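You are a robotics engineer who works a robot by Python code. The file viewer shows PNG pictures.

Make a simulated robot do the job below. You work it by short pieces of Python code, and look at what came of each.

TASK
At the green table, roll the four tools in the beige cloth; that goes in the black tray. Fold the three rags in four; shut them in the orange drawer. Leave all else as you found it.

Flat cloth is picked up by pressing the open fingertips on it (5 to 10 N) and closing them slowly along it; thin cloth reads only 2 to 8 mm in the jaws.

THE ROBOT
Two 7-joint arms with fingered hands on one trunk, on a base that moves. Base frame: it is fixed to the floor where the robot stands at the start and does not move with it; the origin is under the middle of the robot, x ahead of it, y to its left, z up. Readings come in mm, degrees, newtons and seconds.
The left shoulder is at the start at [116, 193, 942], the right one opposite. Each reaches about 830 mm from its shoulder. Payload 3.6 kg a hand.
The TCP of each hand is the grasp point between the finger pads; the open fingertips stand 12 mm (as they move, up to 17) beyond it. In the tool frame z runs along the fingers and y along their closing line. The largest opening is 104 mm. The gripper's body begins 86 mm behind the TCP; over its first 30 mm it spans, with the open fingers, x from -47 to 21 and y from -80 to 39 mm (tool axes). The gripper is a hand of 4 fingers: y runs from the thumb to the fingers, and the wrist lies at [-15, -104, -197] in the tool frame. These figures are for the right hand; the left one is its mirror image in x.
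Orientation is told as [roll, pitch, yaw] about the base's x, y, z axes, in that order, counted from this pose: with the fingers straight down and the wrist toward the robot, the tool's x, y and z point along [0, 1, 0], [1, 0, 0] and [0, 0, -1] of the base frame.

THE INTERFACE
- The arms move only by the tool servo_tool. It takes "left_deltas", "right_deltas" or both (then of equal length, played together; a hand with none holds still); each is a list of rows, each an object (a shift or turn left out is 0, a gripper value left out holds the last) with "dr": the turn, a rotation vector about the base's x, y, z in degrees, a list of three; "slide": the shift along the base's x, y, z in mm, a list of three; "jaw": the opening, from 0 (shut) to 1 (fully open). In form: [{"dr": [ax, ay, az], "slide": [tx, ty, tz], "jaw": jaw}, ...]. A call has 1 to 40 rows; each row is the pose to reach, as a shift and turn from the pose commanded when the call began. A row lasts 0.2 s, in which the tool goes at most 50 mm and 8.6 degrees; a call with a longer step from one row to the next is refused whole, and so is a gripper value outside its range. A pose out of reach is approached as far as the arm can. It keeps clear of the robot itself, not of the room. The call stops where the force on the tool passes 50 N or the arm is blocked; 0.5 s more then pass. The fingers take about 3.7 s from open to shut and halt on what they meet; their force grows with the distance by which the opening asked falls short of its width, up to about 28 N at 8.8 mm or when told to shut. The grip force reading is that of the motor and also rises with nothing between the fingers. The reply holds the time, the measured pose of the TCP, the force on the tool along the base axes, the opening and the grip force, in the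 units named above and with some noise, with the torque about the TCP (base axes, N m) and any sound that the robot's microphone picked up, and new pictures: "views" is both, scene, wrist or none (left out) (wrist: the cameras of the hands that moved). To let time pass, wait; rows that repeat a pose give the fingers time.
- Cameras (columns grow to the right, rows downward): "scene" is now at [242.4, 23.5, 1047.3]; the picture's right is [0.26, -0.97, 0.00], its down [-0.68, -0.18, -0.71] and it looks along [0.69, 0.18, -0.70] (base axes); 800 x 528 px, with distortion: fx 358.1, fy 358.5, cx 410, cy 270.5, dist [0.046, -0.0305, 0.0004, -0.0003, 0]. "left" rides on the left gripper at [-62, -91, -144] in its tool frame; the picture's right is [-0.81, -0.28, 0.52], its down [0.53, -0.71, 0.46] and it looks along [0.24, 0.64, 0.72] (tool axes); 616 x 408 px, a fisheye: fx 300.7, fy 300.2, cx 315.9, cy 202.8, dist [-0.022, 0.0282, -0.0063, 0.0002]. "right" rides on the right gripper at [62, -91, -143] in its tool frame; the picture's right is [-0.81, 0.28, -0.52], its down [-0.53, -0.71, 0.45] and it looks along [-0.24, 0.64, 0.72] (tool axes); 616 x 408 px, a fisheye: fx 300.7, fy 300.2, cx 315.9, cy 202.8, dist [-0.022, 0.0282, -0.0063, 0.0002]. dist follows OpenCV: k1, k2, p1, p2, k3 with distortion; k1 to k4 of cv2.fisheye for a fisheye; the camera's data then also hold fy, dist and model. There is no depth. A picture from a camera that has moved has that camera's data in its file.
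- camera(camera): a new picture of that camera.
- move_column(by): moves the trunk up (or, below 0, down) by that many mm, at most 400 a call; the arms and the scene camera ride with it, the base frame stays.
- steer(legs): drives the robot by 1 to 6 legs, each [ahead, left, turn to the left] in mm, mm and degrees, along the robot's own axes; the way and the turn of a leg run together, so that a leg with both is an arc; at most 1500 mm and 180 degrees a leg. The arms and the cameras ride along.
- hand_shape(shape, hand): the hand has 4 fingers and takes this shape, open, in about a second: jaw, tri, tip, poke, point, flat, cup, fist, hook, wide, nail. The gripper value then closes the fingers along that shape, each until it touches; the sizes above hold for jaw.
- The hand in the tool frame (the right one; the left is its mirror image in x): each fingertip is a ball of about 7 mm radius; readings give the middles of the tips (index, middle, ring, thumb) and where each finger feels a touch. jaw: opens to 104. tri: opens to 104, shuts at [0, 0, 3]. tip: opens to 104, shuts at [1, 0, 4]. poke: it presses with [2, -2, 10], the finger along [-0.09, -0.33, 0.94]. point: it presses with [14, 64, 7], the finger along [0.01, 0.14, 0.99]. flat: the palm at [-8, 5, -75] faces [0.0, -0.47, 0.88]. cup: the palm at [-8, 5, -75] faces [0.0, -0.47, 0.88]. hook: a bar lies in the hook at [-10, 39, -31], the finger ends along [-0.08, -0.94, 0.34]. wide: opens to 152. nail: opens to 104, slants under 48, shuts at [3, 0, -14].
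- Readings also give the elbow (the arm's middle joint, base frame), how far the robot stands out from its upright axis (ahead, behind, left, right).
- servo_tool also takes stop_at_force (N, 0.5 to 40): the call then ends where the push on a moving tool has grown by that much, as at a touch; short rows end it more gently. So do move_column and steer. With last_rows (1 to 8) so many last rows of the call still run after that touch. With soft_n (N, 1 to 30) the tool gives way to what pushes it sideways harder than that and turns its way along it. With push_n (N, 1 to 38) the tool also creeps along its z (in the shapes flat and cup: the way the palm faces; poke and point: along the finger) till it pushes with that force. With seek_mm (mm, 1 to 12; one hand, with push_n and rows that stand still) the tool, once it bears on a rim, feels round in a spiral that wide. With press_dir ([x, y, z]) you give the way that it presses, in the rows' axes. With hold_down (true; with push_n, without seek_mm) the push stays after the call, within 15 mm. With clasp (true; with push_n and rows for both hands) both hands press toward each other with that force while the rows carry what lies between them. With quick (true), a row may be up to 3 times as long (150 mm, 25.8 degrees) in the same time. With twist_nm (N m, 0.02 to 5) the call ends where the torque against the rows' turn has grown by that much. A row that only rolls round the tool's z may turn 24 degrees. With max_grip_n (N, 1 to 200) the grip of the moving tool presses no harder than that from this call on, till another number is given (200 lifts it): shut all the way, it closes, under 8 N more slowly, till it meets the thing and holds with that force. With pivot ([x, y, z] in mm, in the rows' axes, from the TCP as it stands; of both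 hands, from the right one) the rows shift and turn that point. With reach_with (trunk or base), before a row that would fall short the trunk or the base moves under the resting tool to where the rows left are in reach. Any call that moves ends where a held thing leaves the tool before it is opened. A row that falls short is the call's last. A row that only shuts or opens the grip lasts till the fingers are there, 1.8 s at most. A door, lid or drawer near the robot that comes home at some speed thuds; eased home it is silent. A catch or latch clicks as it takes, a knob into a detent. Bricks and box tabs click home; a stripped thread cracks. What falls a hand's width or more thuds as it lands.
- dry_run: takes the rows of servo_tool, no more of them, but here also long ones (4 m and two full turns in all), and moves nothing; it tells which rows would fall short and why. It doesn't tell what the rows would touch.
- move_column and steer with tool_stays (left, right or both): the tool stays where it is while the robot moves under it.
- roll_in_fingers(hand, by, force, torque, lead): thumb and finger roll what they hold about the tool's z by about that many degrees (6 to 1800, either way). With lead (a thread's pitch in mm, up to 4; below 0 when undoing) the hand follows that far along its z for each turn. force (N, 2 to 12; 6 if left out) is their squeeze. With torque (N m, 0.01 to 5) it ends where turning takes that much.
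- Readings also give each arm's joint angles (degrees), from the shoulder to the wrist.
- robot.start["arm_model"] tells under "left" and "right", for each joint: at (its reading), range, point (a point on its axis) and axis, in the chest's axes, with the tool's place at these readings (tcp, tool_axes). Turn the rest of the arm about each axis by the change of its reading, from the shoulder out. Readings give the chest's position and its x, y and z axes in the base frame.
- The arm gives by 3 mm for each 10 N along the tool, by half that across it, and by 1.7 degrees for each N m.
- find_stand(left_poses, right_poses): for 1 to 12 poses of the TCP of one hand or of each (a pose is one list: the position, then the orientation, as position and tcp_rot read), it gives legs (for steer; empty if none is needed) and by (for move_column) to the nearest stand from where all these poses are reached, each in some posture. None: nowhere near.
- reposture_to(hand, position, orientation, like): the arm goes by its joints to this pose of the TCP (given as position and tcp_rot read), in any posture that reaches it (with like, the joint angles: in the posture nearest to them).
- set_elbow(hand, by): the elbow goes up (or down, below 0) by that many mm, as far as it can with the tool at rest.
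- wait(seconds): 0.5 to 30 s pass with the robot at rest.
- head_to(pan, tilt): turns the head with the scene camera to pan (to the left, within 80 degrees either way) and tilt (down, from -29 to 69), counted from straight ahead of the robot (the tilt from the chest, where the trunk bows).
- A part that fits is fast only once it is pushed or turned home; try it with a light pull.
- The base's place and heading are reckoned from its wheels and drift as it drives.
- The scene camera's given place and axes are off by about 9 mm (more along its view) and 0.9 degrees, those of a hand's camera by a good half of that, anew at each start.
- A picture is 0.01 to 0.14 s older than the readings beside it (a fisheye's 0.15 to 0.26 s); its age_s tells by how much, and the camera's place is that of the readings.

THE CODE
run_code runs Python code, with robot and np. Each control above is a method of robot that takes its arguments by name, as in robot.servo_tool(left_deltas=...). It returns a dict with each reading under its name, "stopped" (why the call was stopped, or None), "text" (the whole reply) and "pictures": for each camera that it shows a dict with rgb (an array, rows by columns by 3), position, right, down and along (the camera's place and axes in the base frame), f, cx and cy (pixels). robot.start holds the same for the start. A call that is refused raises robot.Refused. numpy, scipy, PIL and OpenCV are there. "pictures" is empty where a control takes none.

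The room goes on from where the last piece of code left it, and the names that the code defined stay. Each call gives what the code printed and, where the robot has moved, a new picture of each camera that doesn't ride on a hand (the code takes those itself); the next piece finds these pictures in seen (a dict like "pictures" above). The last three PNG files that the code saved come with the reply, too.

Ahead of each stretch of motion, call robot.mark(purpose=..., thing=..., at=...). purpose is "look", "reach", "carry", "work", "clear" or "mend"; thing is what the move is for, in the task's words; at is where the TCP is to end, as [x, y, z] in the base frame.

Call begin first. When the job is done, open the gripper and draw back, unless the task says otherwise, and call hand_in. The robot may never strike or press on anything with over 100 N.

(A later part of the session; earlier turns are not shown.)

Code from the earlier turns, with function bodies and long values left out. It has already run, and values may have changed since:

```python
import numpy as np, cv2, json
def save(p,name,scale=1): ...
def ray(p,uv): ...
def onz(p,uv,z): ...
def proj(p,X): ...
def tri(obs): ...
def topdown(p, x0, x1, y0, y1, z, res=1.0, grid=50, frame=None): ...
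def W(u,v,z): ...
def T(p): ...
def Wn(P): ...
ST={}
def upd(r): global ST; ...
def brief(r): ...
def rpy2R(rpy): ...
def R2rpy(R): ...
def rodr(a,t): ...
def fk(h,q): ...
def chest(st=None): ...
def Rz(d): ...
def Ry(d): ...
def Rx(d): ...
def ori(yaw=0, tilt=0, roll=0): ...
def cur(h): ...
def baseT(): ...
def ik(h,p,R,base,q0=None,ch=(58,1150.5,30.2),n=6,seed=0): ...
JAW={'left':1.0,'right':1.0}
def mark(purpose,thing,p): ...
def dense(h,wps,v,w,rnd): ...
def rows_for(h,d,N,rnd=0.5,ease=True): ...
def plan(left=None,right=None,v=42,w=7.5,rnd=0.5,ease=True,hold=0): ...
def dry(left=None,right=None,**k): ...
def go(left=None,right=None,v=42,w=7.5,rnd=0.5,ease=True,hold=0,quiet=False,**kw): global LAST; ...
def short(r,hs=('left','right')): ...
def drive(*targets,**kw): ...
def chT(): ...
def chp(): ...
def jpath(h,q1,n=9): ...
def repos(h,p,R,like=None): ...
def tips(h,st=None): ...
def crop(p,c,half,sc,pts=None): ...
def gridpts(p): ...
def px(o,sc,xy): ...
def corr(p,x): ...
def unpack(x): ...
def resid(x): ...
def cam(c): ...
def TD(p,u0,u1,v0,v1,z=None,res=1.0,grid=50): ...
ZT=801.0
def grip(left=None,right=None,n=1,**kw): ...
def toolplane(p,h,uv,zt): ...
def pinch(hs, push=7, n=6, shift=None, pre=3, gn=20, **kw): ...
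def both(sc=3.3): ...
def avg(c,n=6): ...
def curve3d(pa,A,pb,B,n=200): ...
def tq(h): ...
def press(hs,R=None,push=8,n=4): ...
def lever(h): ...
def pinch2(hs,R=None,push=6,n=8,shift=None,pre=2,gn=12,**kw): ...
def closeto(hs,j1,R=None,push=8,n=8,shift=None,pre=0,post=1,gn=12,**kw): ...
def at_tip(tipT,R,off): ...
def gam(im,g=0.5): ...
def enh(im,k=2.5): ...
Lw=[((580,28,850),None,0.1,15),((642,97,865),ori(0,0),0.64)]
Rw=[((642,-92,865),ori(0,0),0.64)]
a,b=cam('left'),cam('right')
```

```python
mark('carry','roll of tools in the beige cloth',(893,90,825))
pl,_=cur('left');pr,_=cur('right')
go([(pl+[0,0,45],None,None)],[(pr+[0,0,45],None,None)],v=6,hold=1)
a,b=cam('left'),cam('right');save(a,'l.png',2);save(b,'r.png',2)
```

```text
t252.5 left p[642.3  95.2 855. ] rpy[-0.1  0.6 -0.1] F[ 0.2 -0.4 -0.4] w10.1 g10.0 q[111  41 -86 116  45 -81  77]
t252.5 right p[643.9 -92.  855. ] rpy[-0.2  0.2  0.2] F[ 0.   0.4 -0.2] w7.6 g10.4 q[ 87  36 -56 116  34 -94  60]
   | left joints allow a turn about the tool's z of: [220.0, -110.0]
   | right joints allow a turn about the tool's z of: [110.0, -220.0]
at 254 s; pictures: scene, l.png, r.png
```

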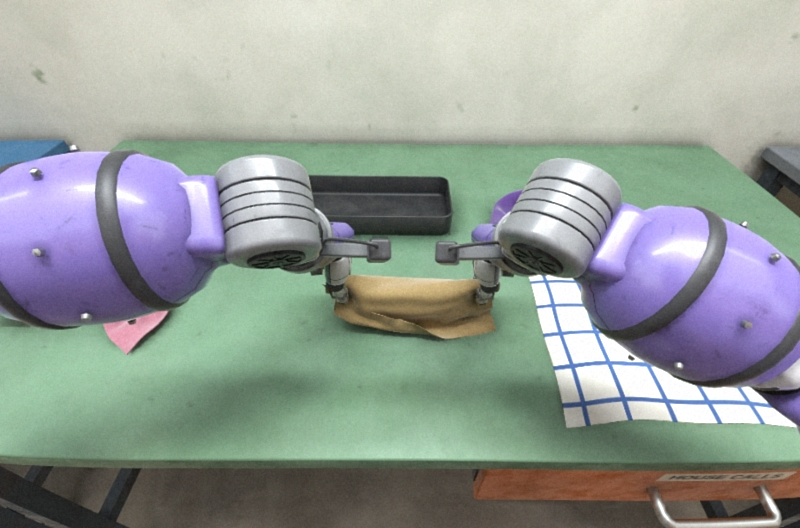

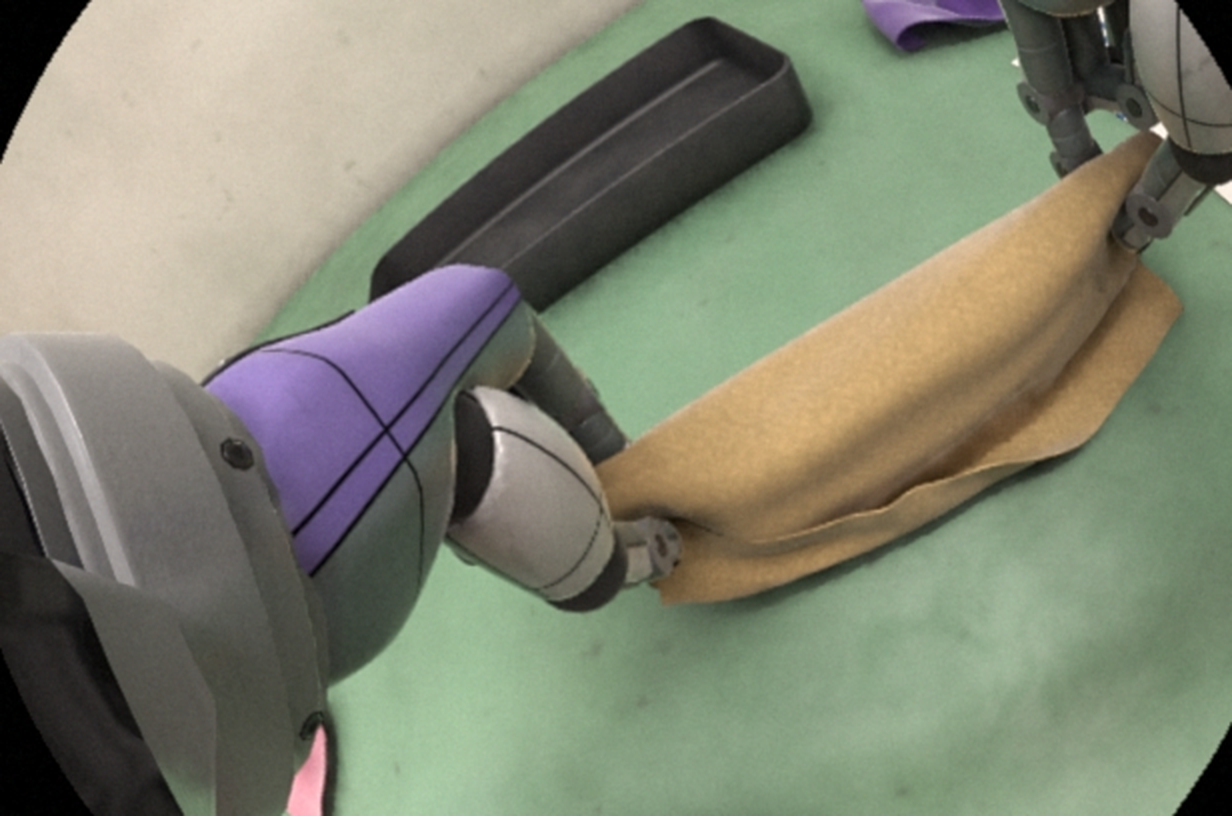

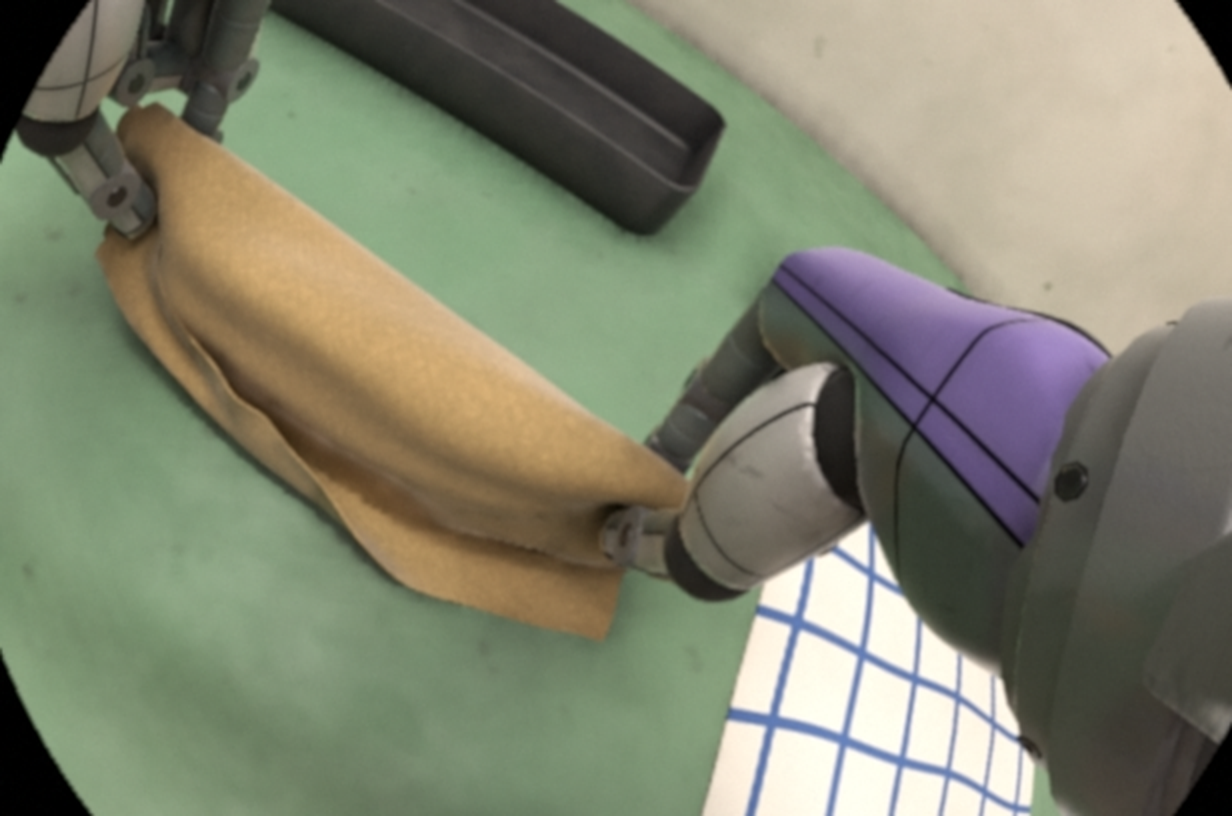

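```python
go([((660,95,915),None,None)],[((661.5,-92,915),None,None)],v=18)
r=drive((300,88,0))
a,b,s_=cam('left'),cam('right'),cam('scene');save(a,'l.png',2);save(b,'r.png',2);save(TD(s_,780,1020,-120,300,ZT+48,0.4,25),'t0.png')
```

```text
t258.5 left p[659.4  94.8 915. ] rpy[-0.   0.6 -0.1] F[-0.2 -0.5 -0.3] w10.1 g10.0 q[117  40 -82 113  54 -85  72]
t258.5 right p[660.7 -91.9 914.6] rpy[-0.2  0.3  0.2] F[-0.1  0.4 -0.4] w7.6 g9.7 q[ 95  33 -54 113  40 -99  57]
   | left joints allow a turn about the tool's z of: [200.0, -130.0]
   | right joints allow a turn about the tool's z of: [130.0, -200.0]
base [306.77  82.92  -0.2 ]
t260.9 left p[860.  173.7 914.7] rpy[-0.1  0.6 -0.2] F[ 0.1 -0.1 -0.2] w10.1 g10.1 q[117  40 -82 113  54 -85  72]
t260.9 right p[861.5 -13.3 914.3] rpy[-0.2  0.3  0. ] F[-0.   0.8 -0.5] w7.6 g9.8 q[ 95  33 -54 113  40 -99  57]
at 263 s; pictures: scene, l.png, r.png, t0.png
```

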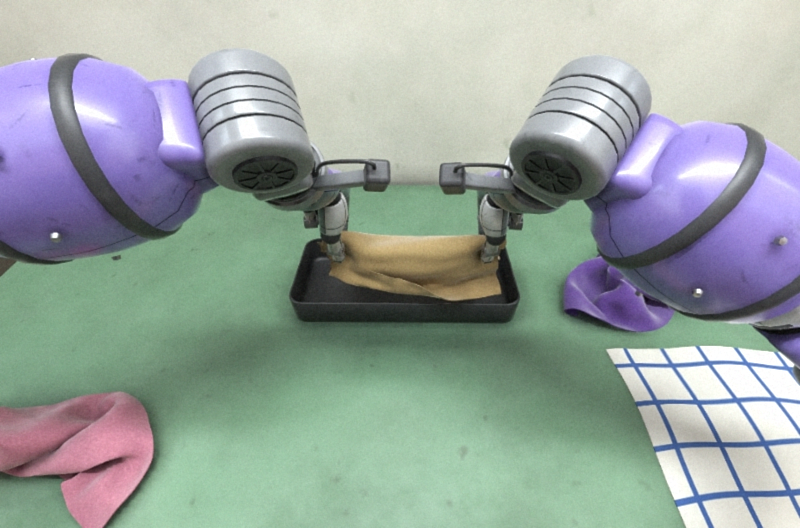

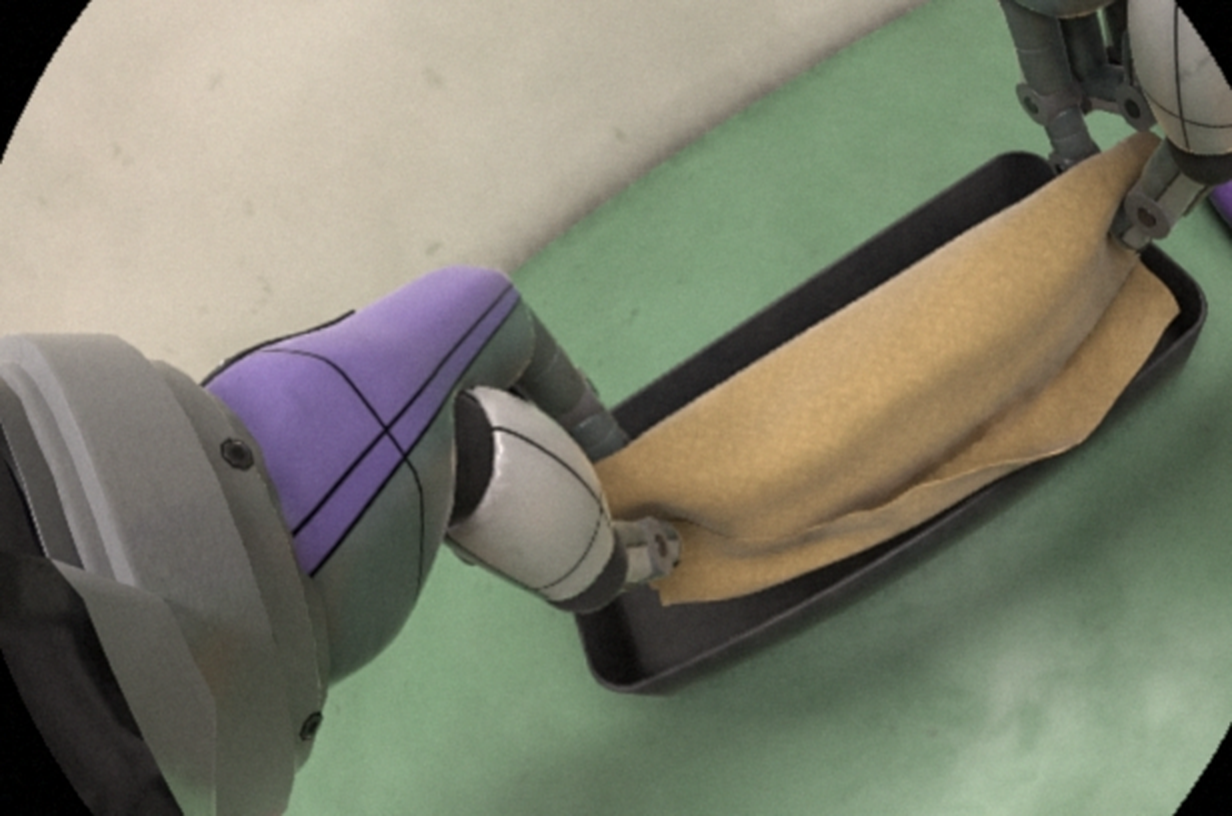

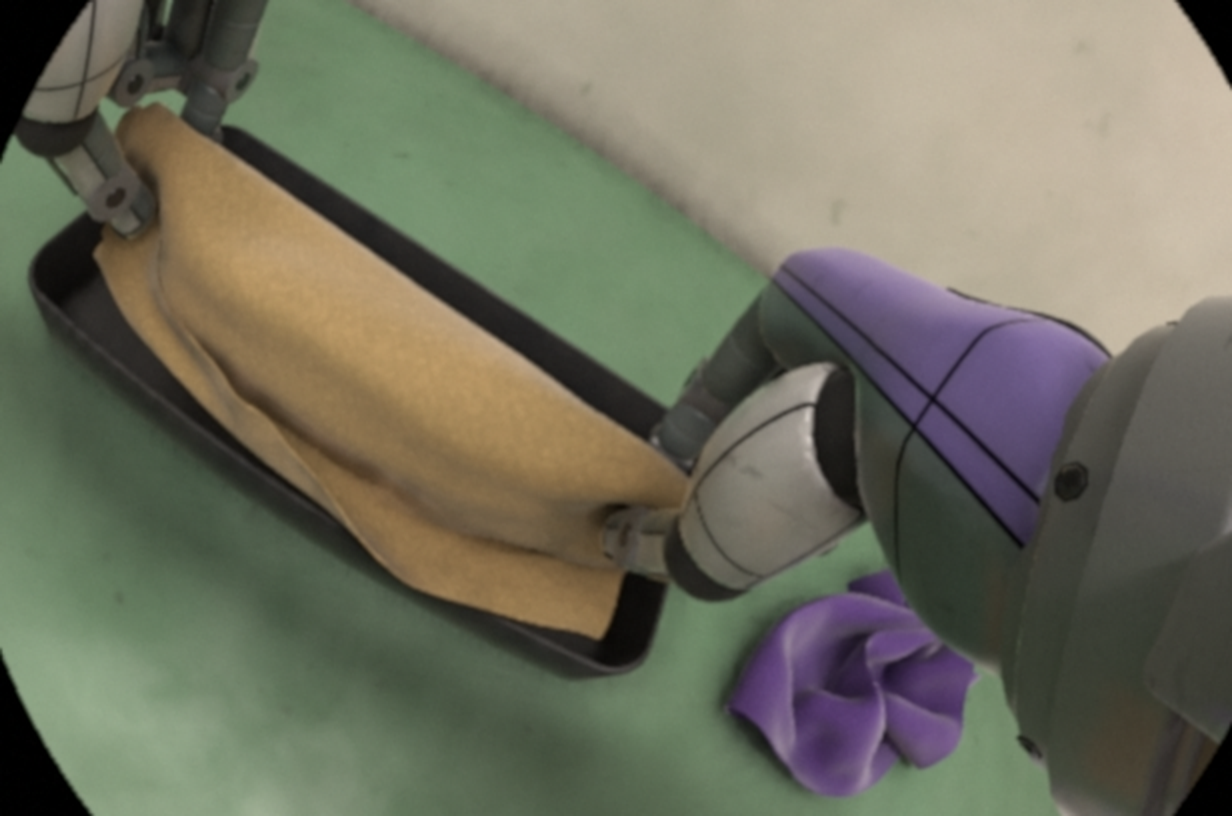

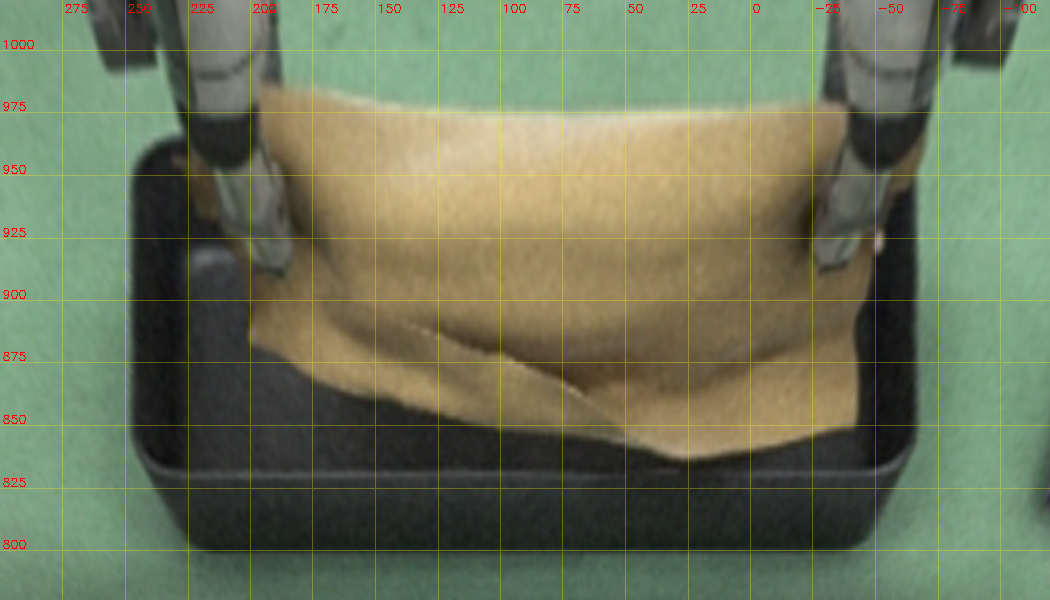

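```python
print(cur('left'),cur('right'),baseT(),JAW)
ps=cam('scene'); pl=cam('left'); pr=cam('right')
save(ps,'s.png',1.5); save(pl,'l.png',1.5); save(pr,'r.png',1.5)
```

```text
(array([860.  , 173.72, 914.7 ]), array([[ 0.  ,  1.  , -0.01],
       [ 1.  , -0.  , -0.  ],
       [-0.  , -0.01, -1.  ]])) (array([861.48, -13.34, 914.3 ]), array([[-0.  ,  1.  , -0.01],
       [ 1.  ,  0.  , -0.  ],
       [-0.  , -0.01, -1.  ]])) [306.77  82.92  -0.2 ] {'left': 0.0, 'right': 0.0}
at 268 s; pictures: s.png, l.png, r.png
```

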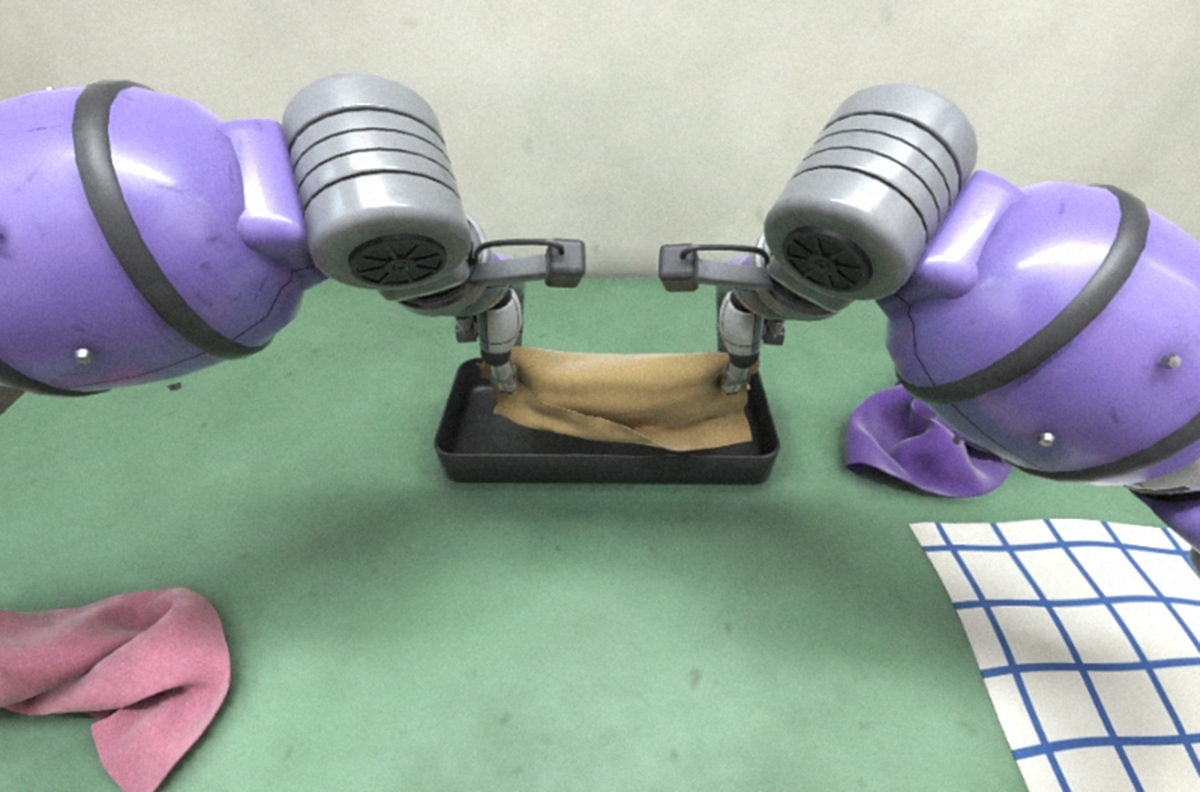

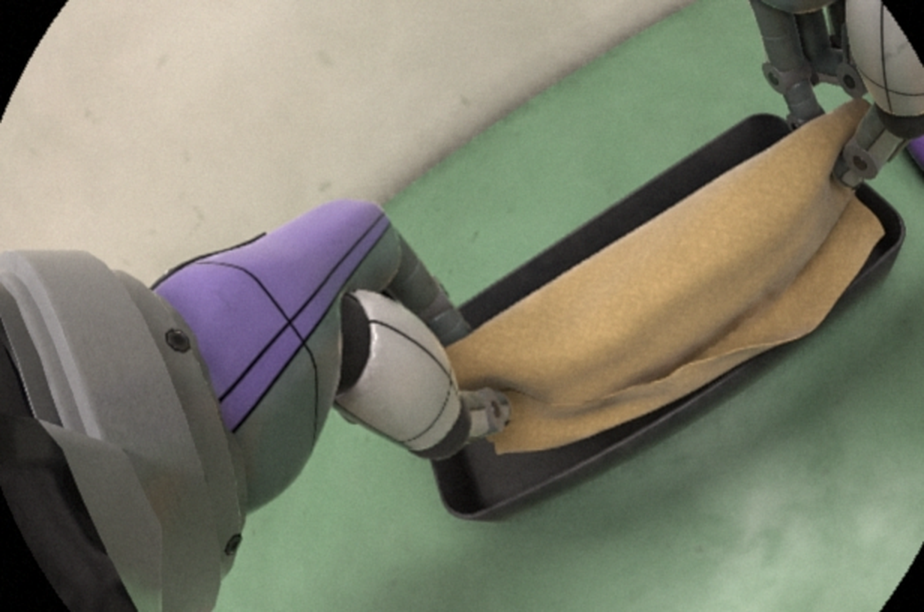

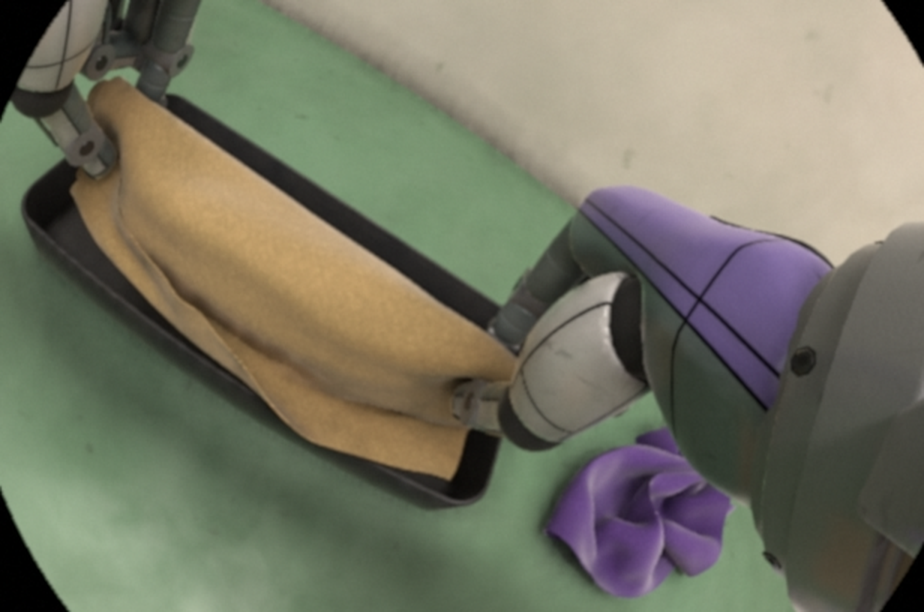

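```python
R0=ori(0,0)
def wp(v): return [((930,v,916),R0,None),((1003,v,912),R0,None,30),((1003,v,883),R0,None,20),((965,v,881),R0,None,16),((925,v,879),R0,None,16)]
r=dry(left=wp(184),right=wp(-3))
```

```text
rows 12 every row is in reach
left fingertips at the last pose, as now bent (base frame): [[811.0, 498.0, 876.0], [796.0, 502.0, 938.0], [789.0, 518.0, 945.0], [795.0, 492.0, 877.0]]
right fingertips at the last pose, as now bent (base frame): [[874.0, 325.0, 876.0], [868.0, 313.0, 938.0], [872.0, 296.0, 945.0], [860.0, 319.0, 877.0]]
at 271 s; pictures: scene
```

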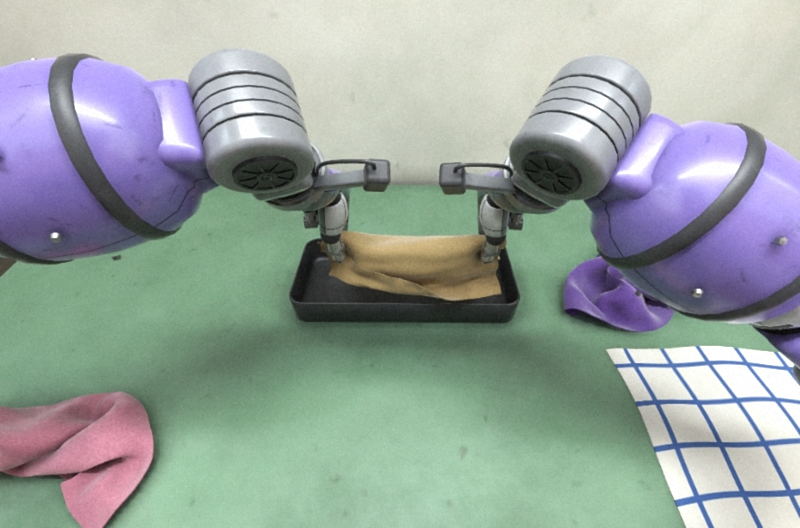

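```python
for nm,obs in dict(rc=[(pr,(301,319)),(pl,(589,155)),(ps,(500,294))],lc=[(pr,(47,128)),(pl,(331,301)),(ps,(329,274))]).items():
    X,e=tri(obs); print(nm,T(X).round(1),e)
save(TD(ps,780,1050,-120,300,z=849,res=0.5),'a.png')
save(TD(pl,780,1050,-120,300,z=849,res=0.5),'b.png')
save(TD(pr,780,1050,-120,300,z=849,res=0.5),'c.png')
```

```text
rc [840.5 -38.6 859.3] [1.1, 0.3, 1.4]
lc [844.  187.1 889.7] [0.7, 0.8, 0.1]
at 271 s; pictures: a.png, b.png, c.png
```

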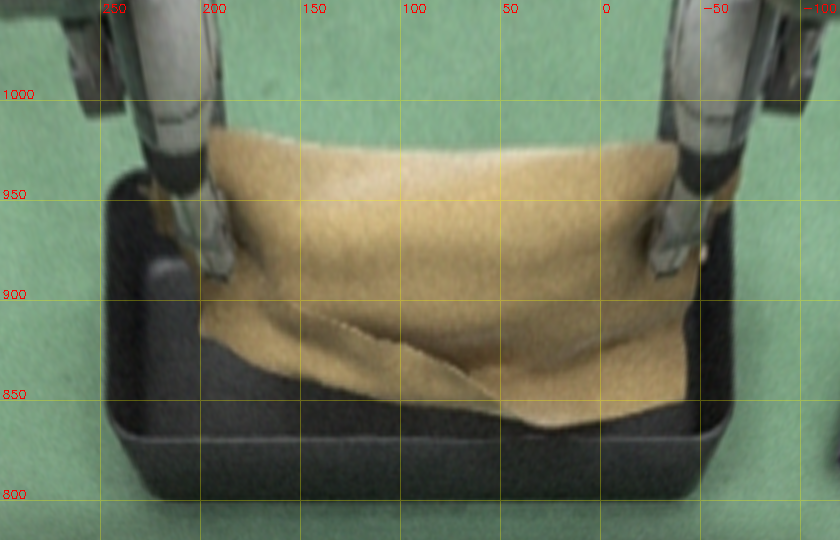

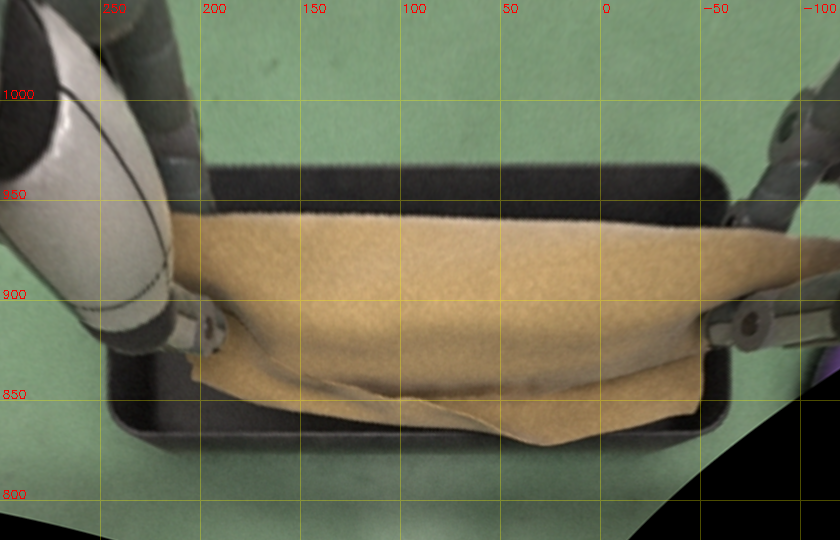

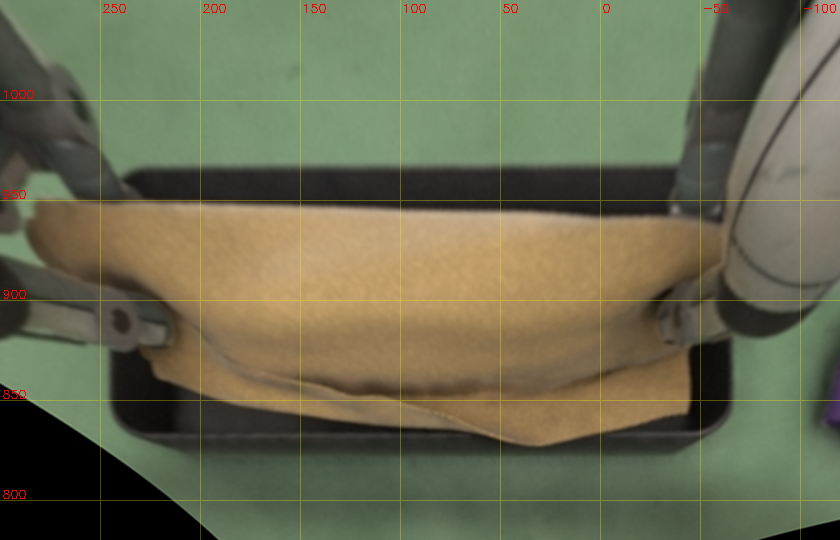

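```python
mark('carry','roll of tools to the black tray',(900,184,822))
def wp(v): return [((930,v,917),R0,None),((1003,v,914),R0,None,30),((1003,v,885),R0,None,20),((965,v,883),R0,None,18),((935,v,881),R0,None,16)]
r=go(left=wp(184),right=wp(-3))
ps=cam('scene'); pl=cam('left'); pr=cam('right')
save(ps,'s.png',1.5); save(pl,'l.png',1.5); save(pr,'r.png',1.5)
```

```text
t274.1 left p[934.7 183.8 880.9] rpy[ 0.  -0.1 -0.2] F[ 0.  -0.4 -0.3] w10.1 g9.8 q[114  35 -83  94  51 -74  63]
t274.1 right p[935.   -3.7 881.1] rpy[-0.2 -0.1  0. ] F[ 0.4  0.4 -0.1] w7.6 g10.2 q[ 96  27 -56  94  36 -88  50]
   | left joints allow a turn about the tool's z of: [110.0, -100.0]
   | right joints allow a turn about the tool's z of: [100.0, -110.0]
at 276 s; pictures: scene, s.png, l.png, r.png
```

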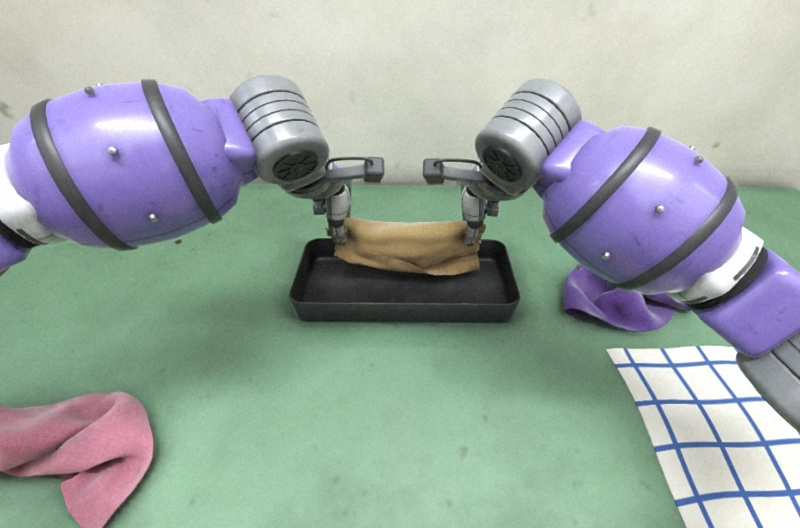

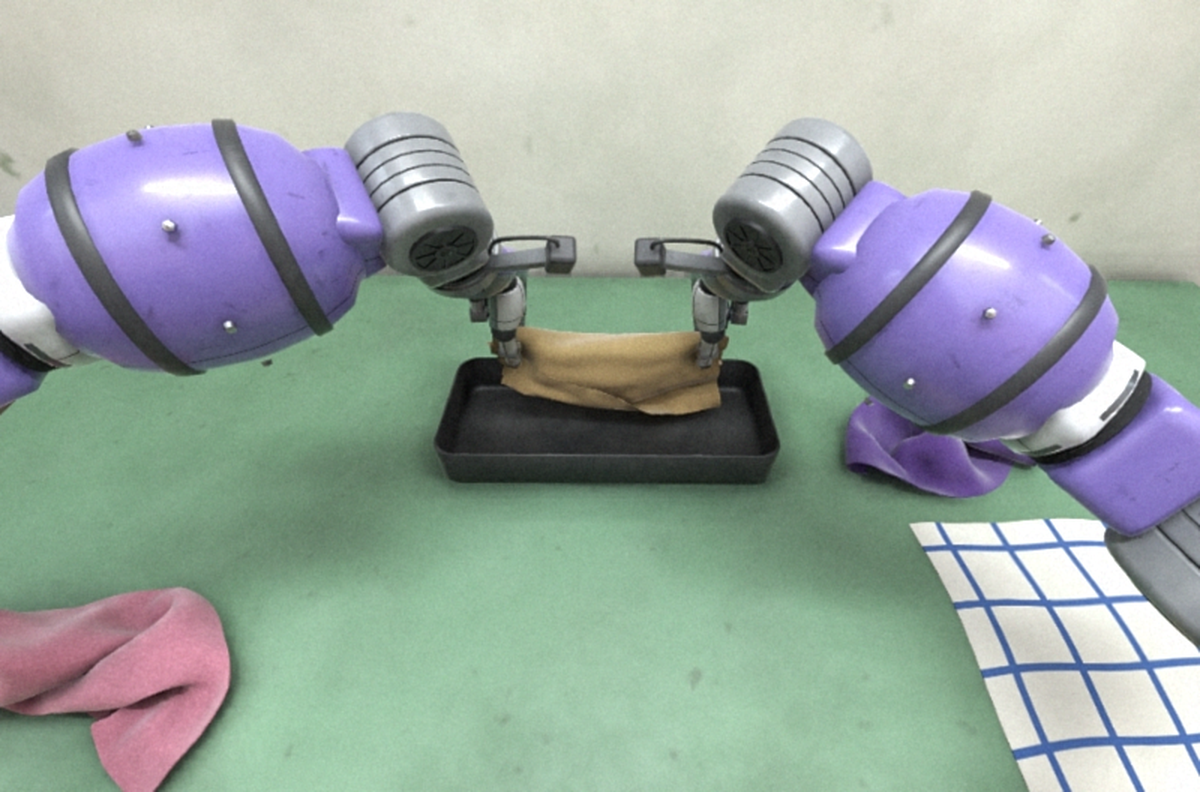

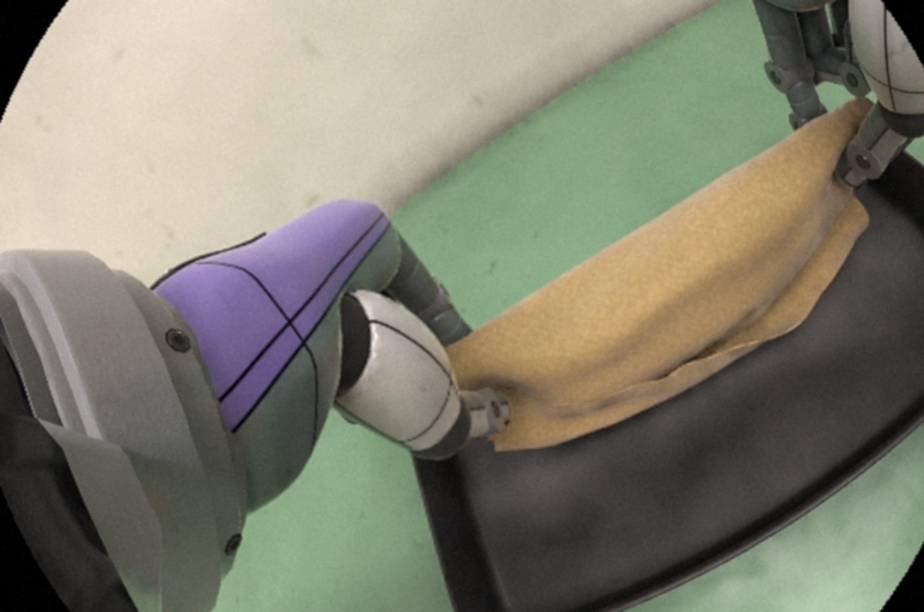

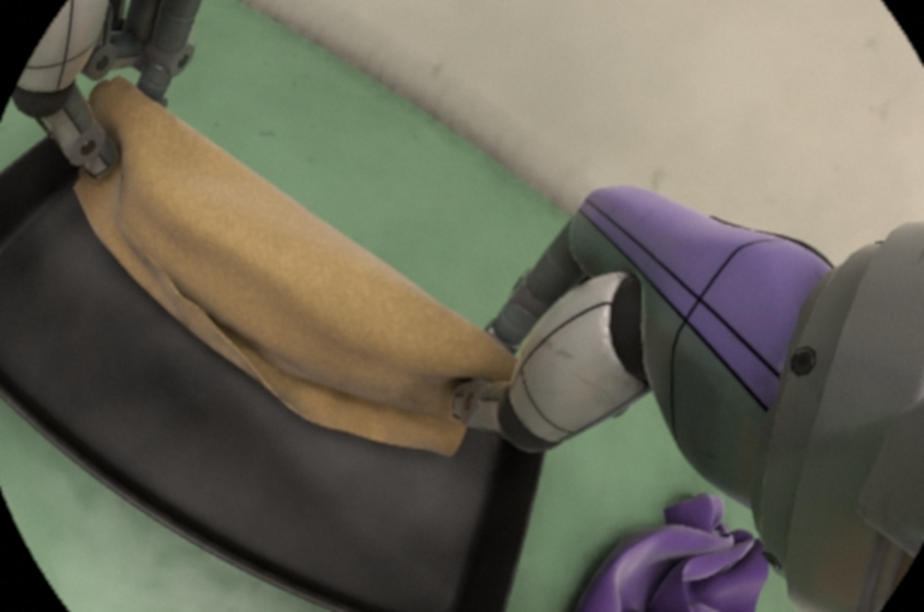

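```python
def wp(v): return [((928,v,862),R0,None,14),((910,v,846),R0,None,12),((891,v,826),R0,None,10)]
r=go(left=wp(184),right=wp(-3),stop_at_force=6)
ps=cam('scene'); pl=cam('left'); pr=cam('right')
save(crop(ps,(405,270),(160,110),3.5)[0],'s.png'); save(pl,'l.png',1.5); save(pr,'r.png',1.5)
```

```text
t279.9 left p[891.3 183.7 826.8] rpy[0.  0.  0.2] F[ 0.3 -0.1  0.1] w10.1 g9.3 q[108  39 -86 104  43 -74  72]
t279.9 right p[890.8  -2.3 826.5] rpy[ 0.3  0.  -0.1] F[ 0.1  0.1 -0.1] w7.6 g9.5 q[ 87  31 -58 103  31 -86  56]
   | left joints allow a turn about the tool's z of: [140.0, -130.0]
   | right joints allow a turn about the tool's z of: [130.0, -140.0]
at 282 s; pictures: scene, s.png, l.png, r.png
```

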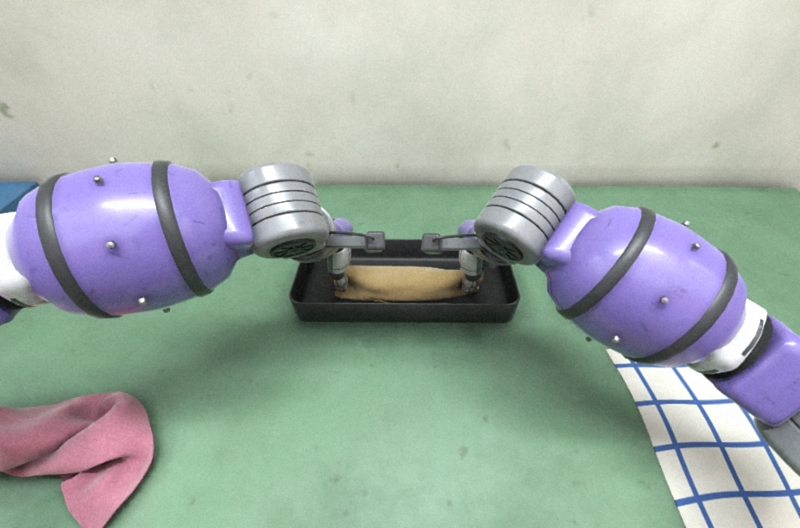

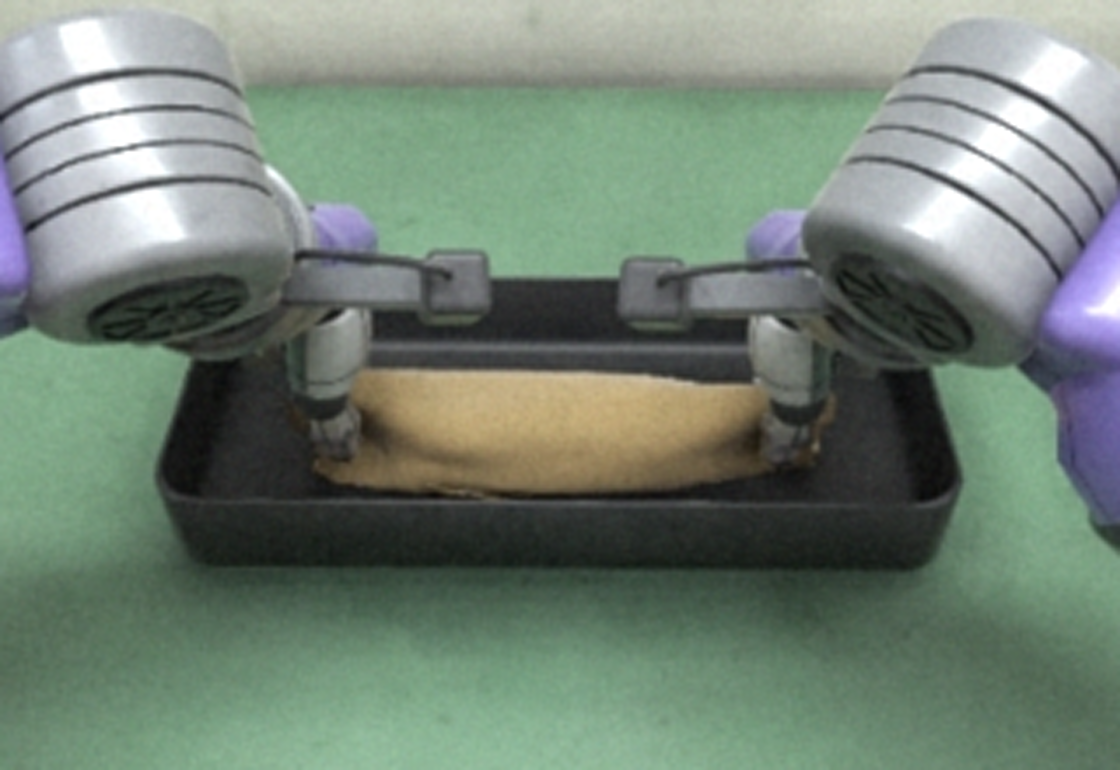

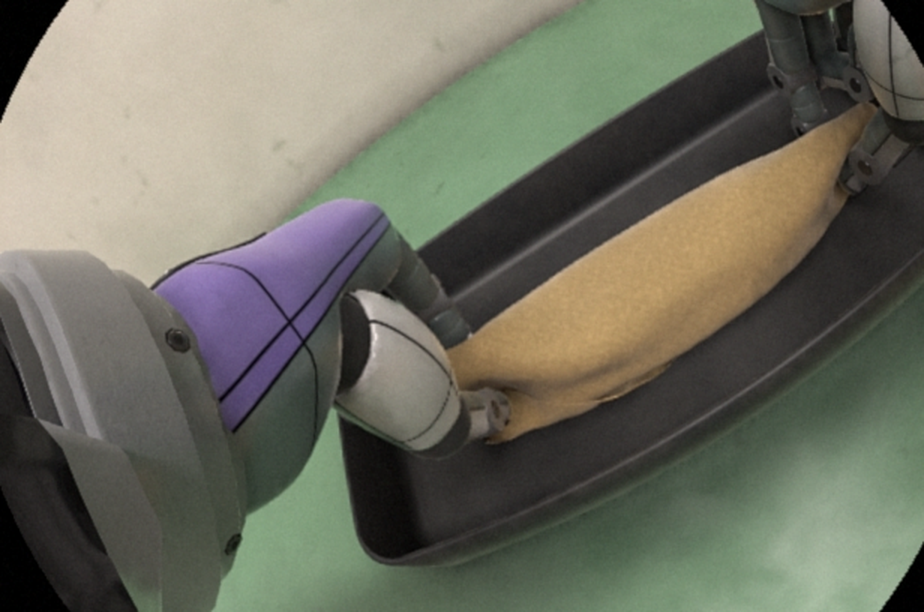

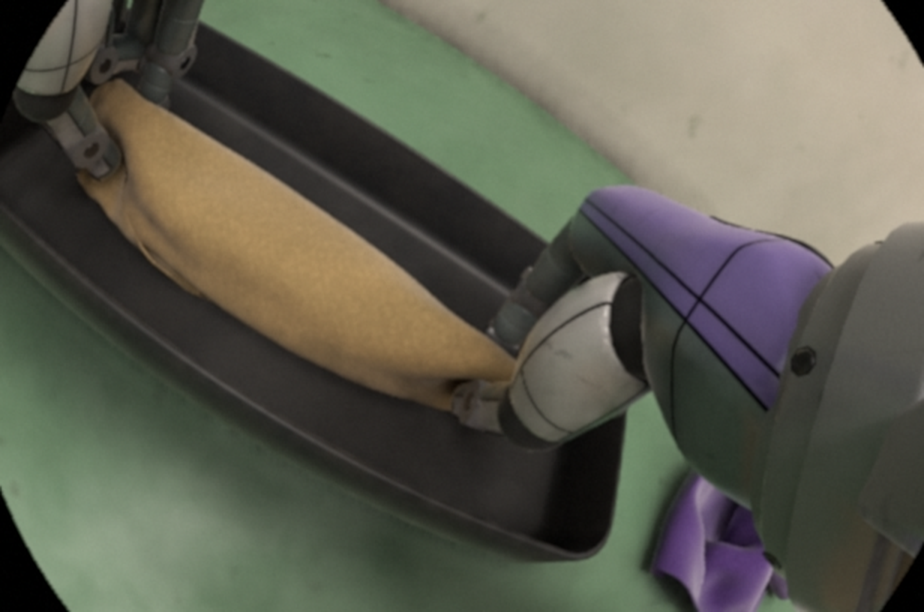

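```python
def wp(v): return [((891,v,821),R0,None,6)]
r=go(left=wp(184),right=wp(-2.5),ease=False)
mark('clear','roll of tools',(891,184,930))
r=grip(left=0.38,right=0.38)
r=go(left=[((891,186,850),R0,None,12),((885,195,930),R0,None,30)],right=[((891,-5,850),R0,None,12),((885,-14,930),R0,None,30)])
ps=cam('scene'); pl=cam('left'); pr=cam('right')
save(crop(ps,(405,270),(160,110),3.5)[0],'s.png'); save(pl,'l.png',1.5); save(pr,'r.png',1.5)
```

```text
t285.6 left p[891.1 184.2 820.9] rpy[-0.1  0.1  0.2] F[ 0.3 -0.4  0.9] w10.1 g9.7 q[108  38 -87 104  43 -73  72]
t285.6 right p[891.   -2.7 820.7] rpy[-0.2  0.  -0.1] F[-0.   0.4  0.4] w7.6 g10.2 q[ 86  30 -58 103  30 -86  56]
   | left joints allow a turn about the tool's z of: [140.0, -130.0]
   | right joints allow a turn about the tool's z of: [130.0, -140.0]
t287.1 left p[891.2 184.6 820.5] rpy[-0.1  0.   0.2] F[ 0.1 -0.   0.2] w39.2 g0.0 q[108  39 -87 104  43 -73  72]
t287.1 right p[891.   -2.7 820.7] rpy[-0.2  0.  -0.1] F[ 0.   0.1 -0.1] w40.0 g0.1 q[ 86  30 -58 103  30 -86  56]
   | left joints allow a turn about the tool's z of: [140.0, -130.0]
   | right joints allow a turn about the tool's z of: [130.0, -140.0]
t289.3 left p[885.1 195.3 929.9] rpy[ 0.   0.  -0.3] F[ 0.  -0.2  0.2] w39.2 g0.0 q[118  41 -80 108  55 -82  66]
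t289.3 right p[884.8 -13.5 930.3] rpy[-0.2  0.   0. ] F[-0.1 -0.2 -0.5] w40.0 g0.0 q[ 97  31 -52 107  41 -98  54]
   | left joints allow a turn about the tool's z of: [150.0, -140.0]
   | right joints allow a turn about the tool's z of: [140.0, -140.0]
at 290 s; pictures: scene, s.png, l.png, r.png
```

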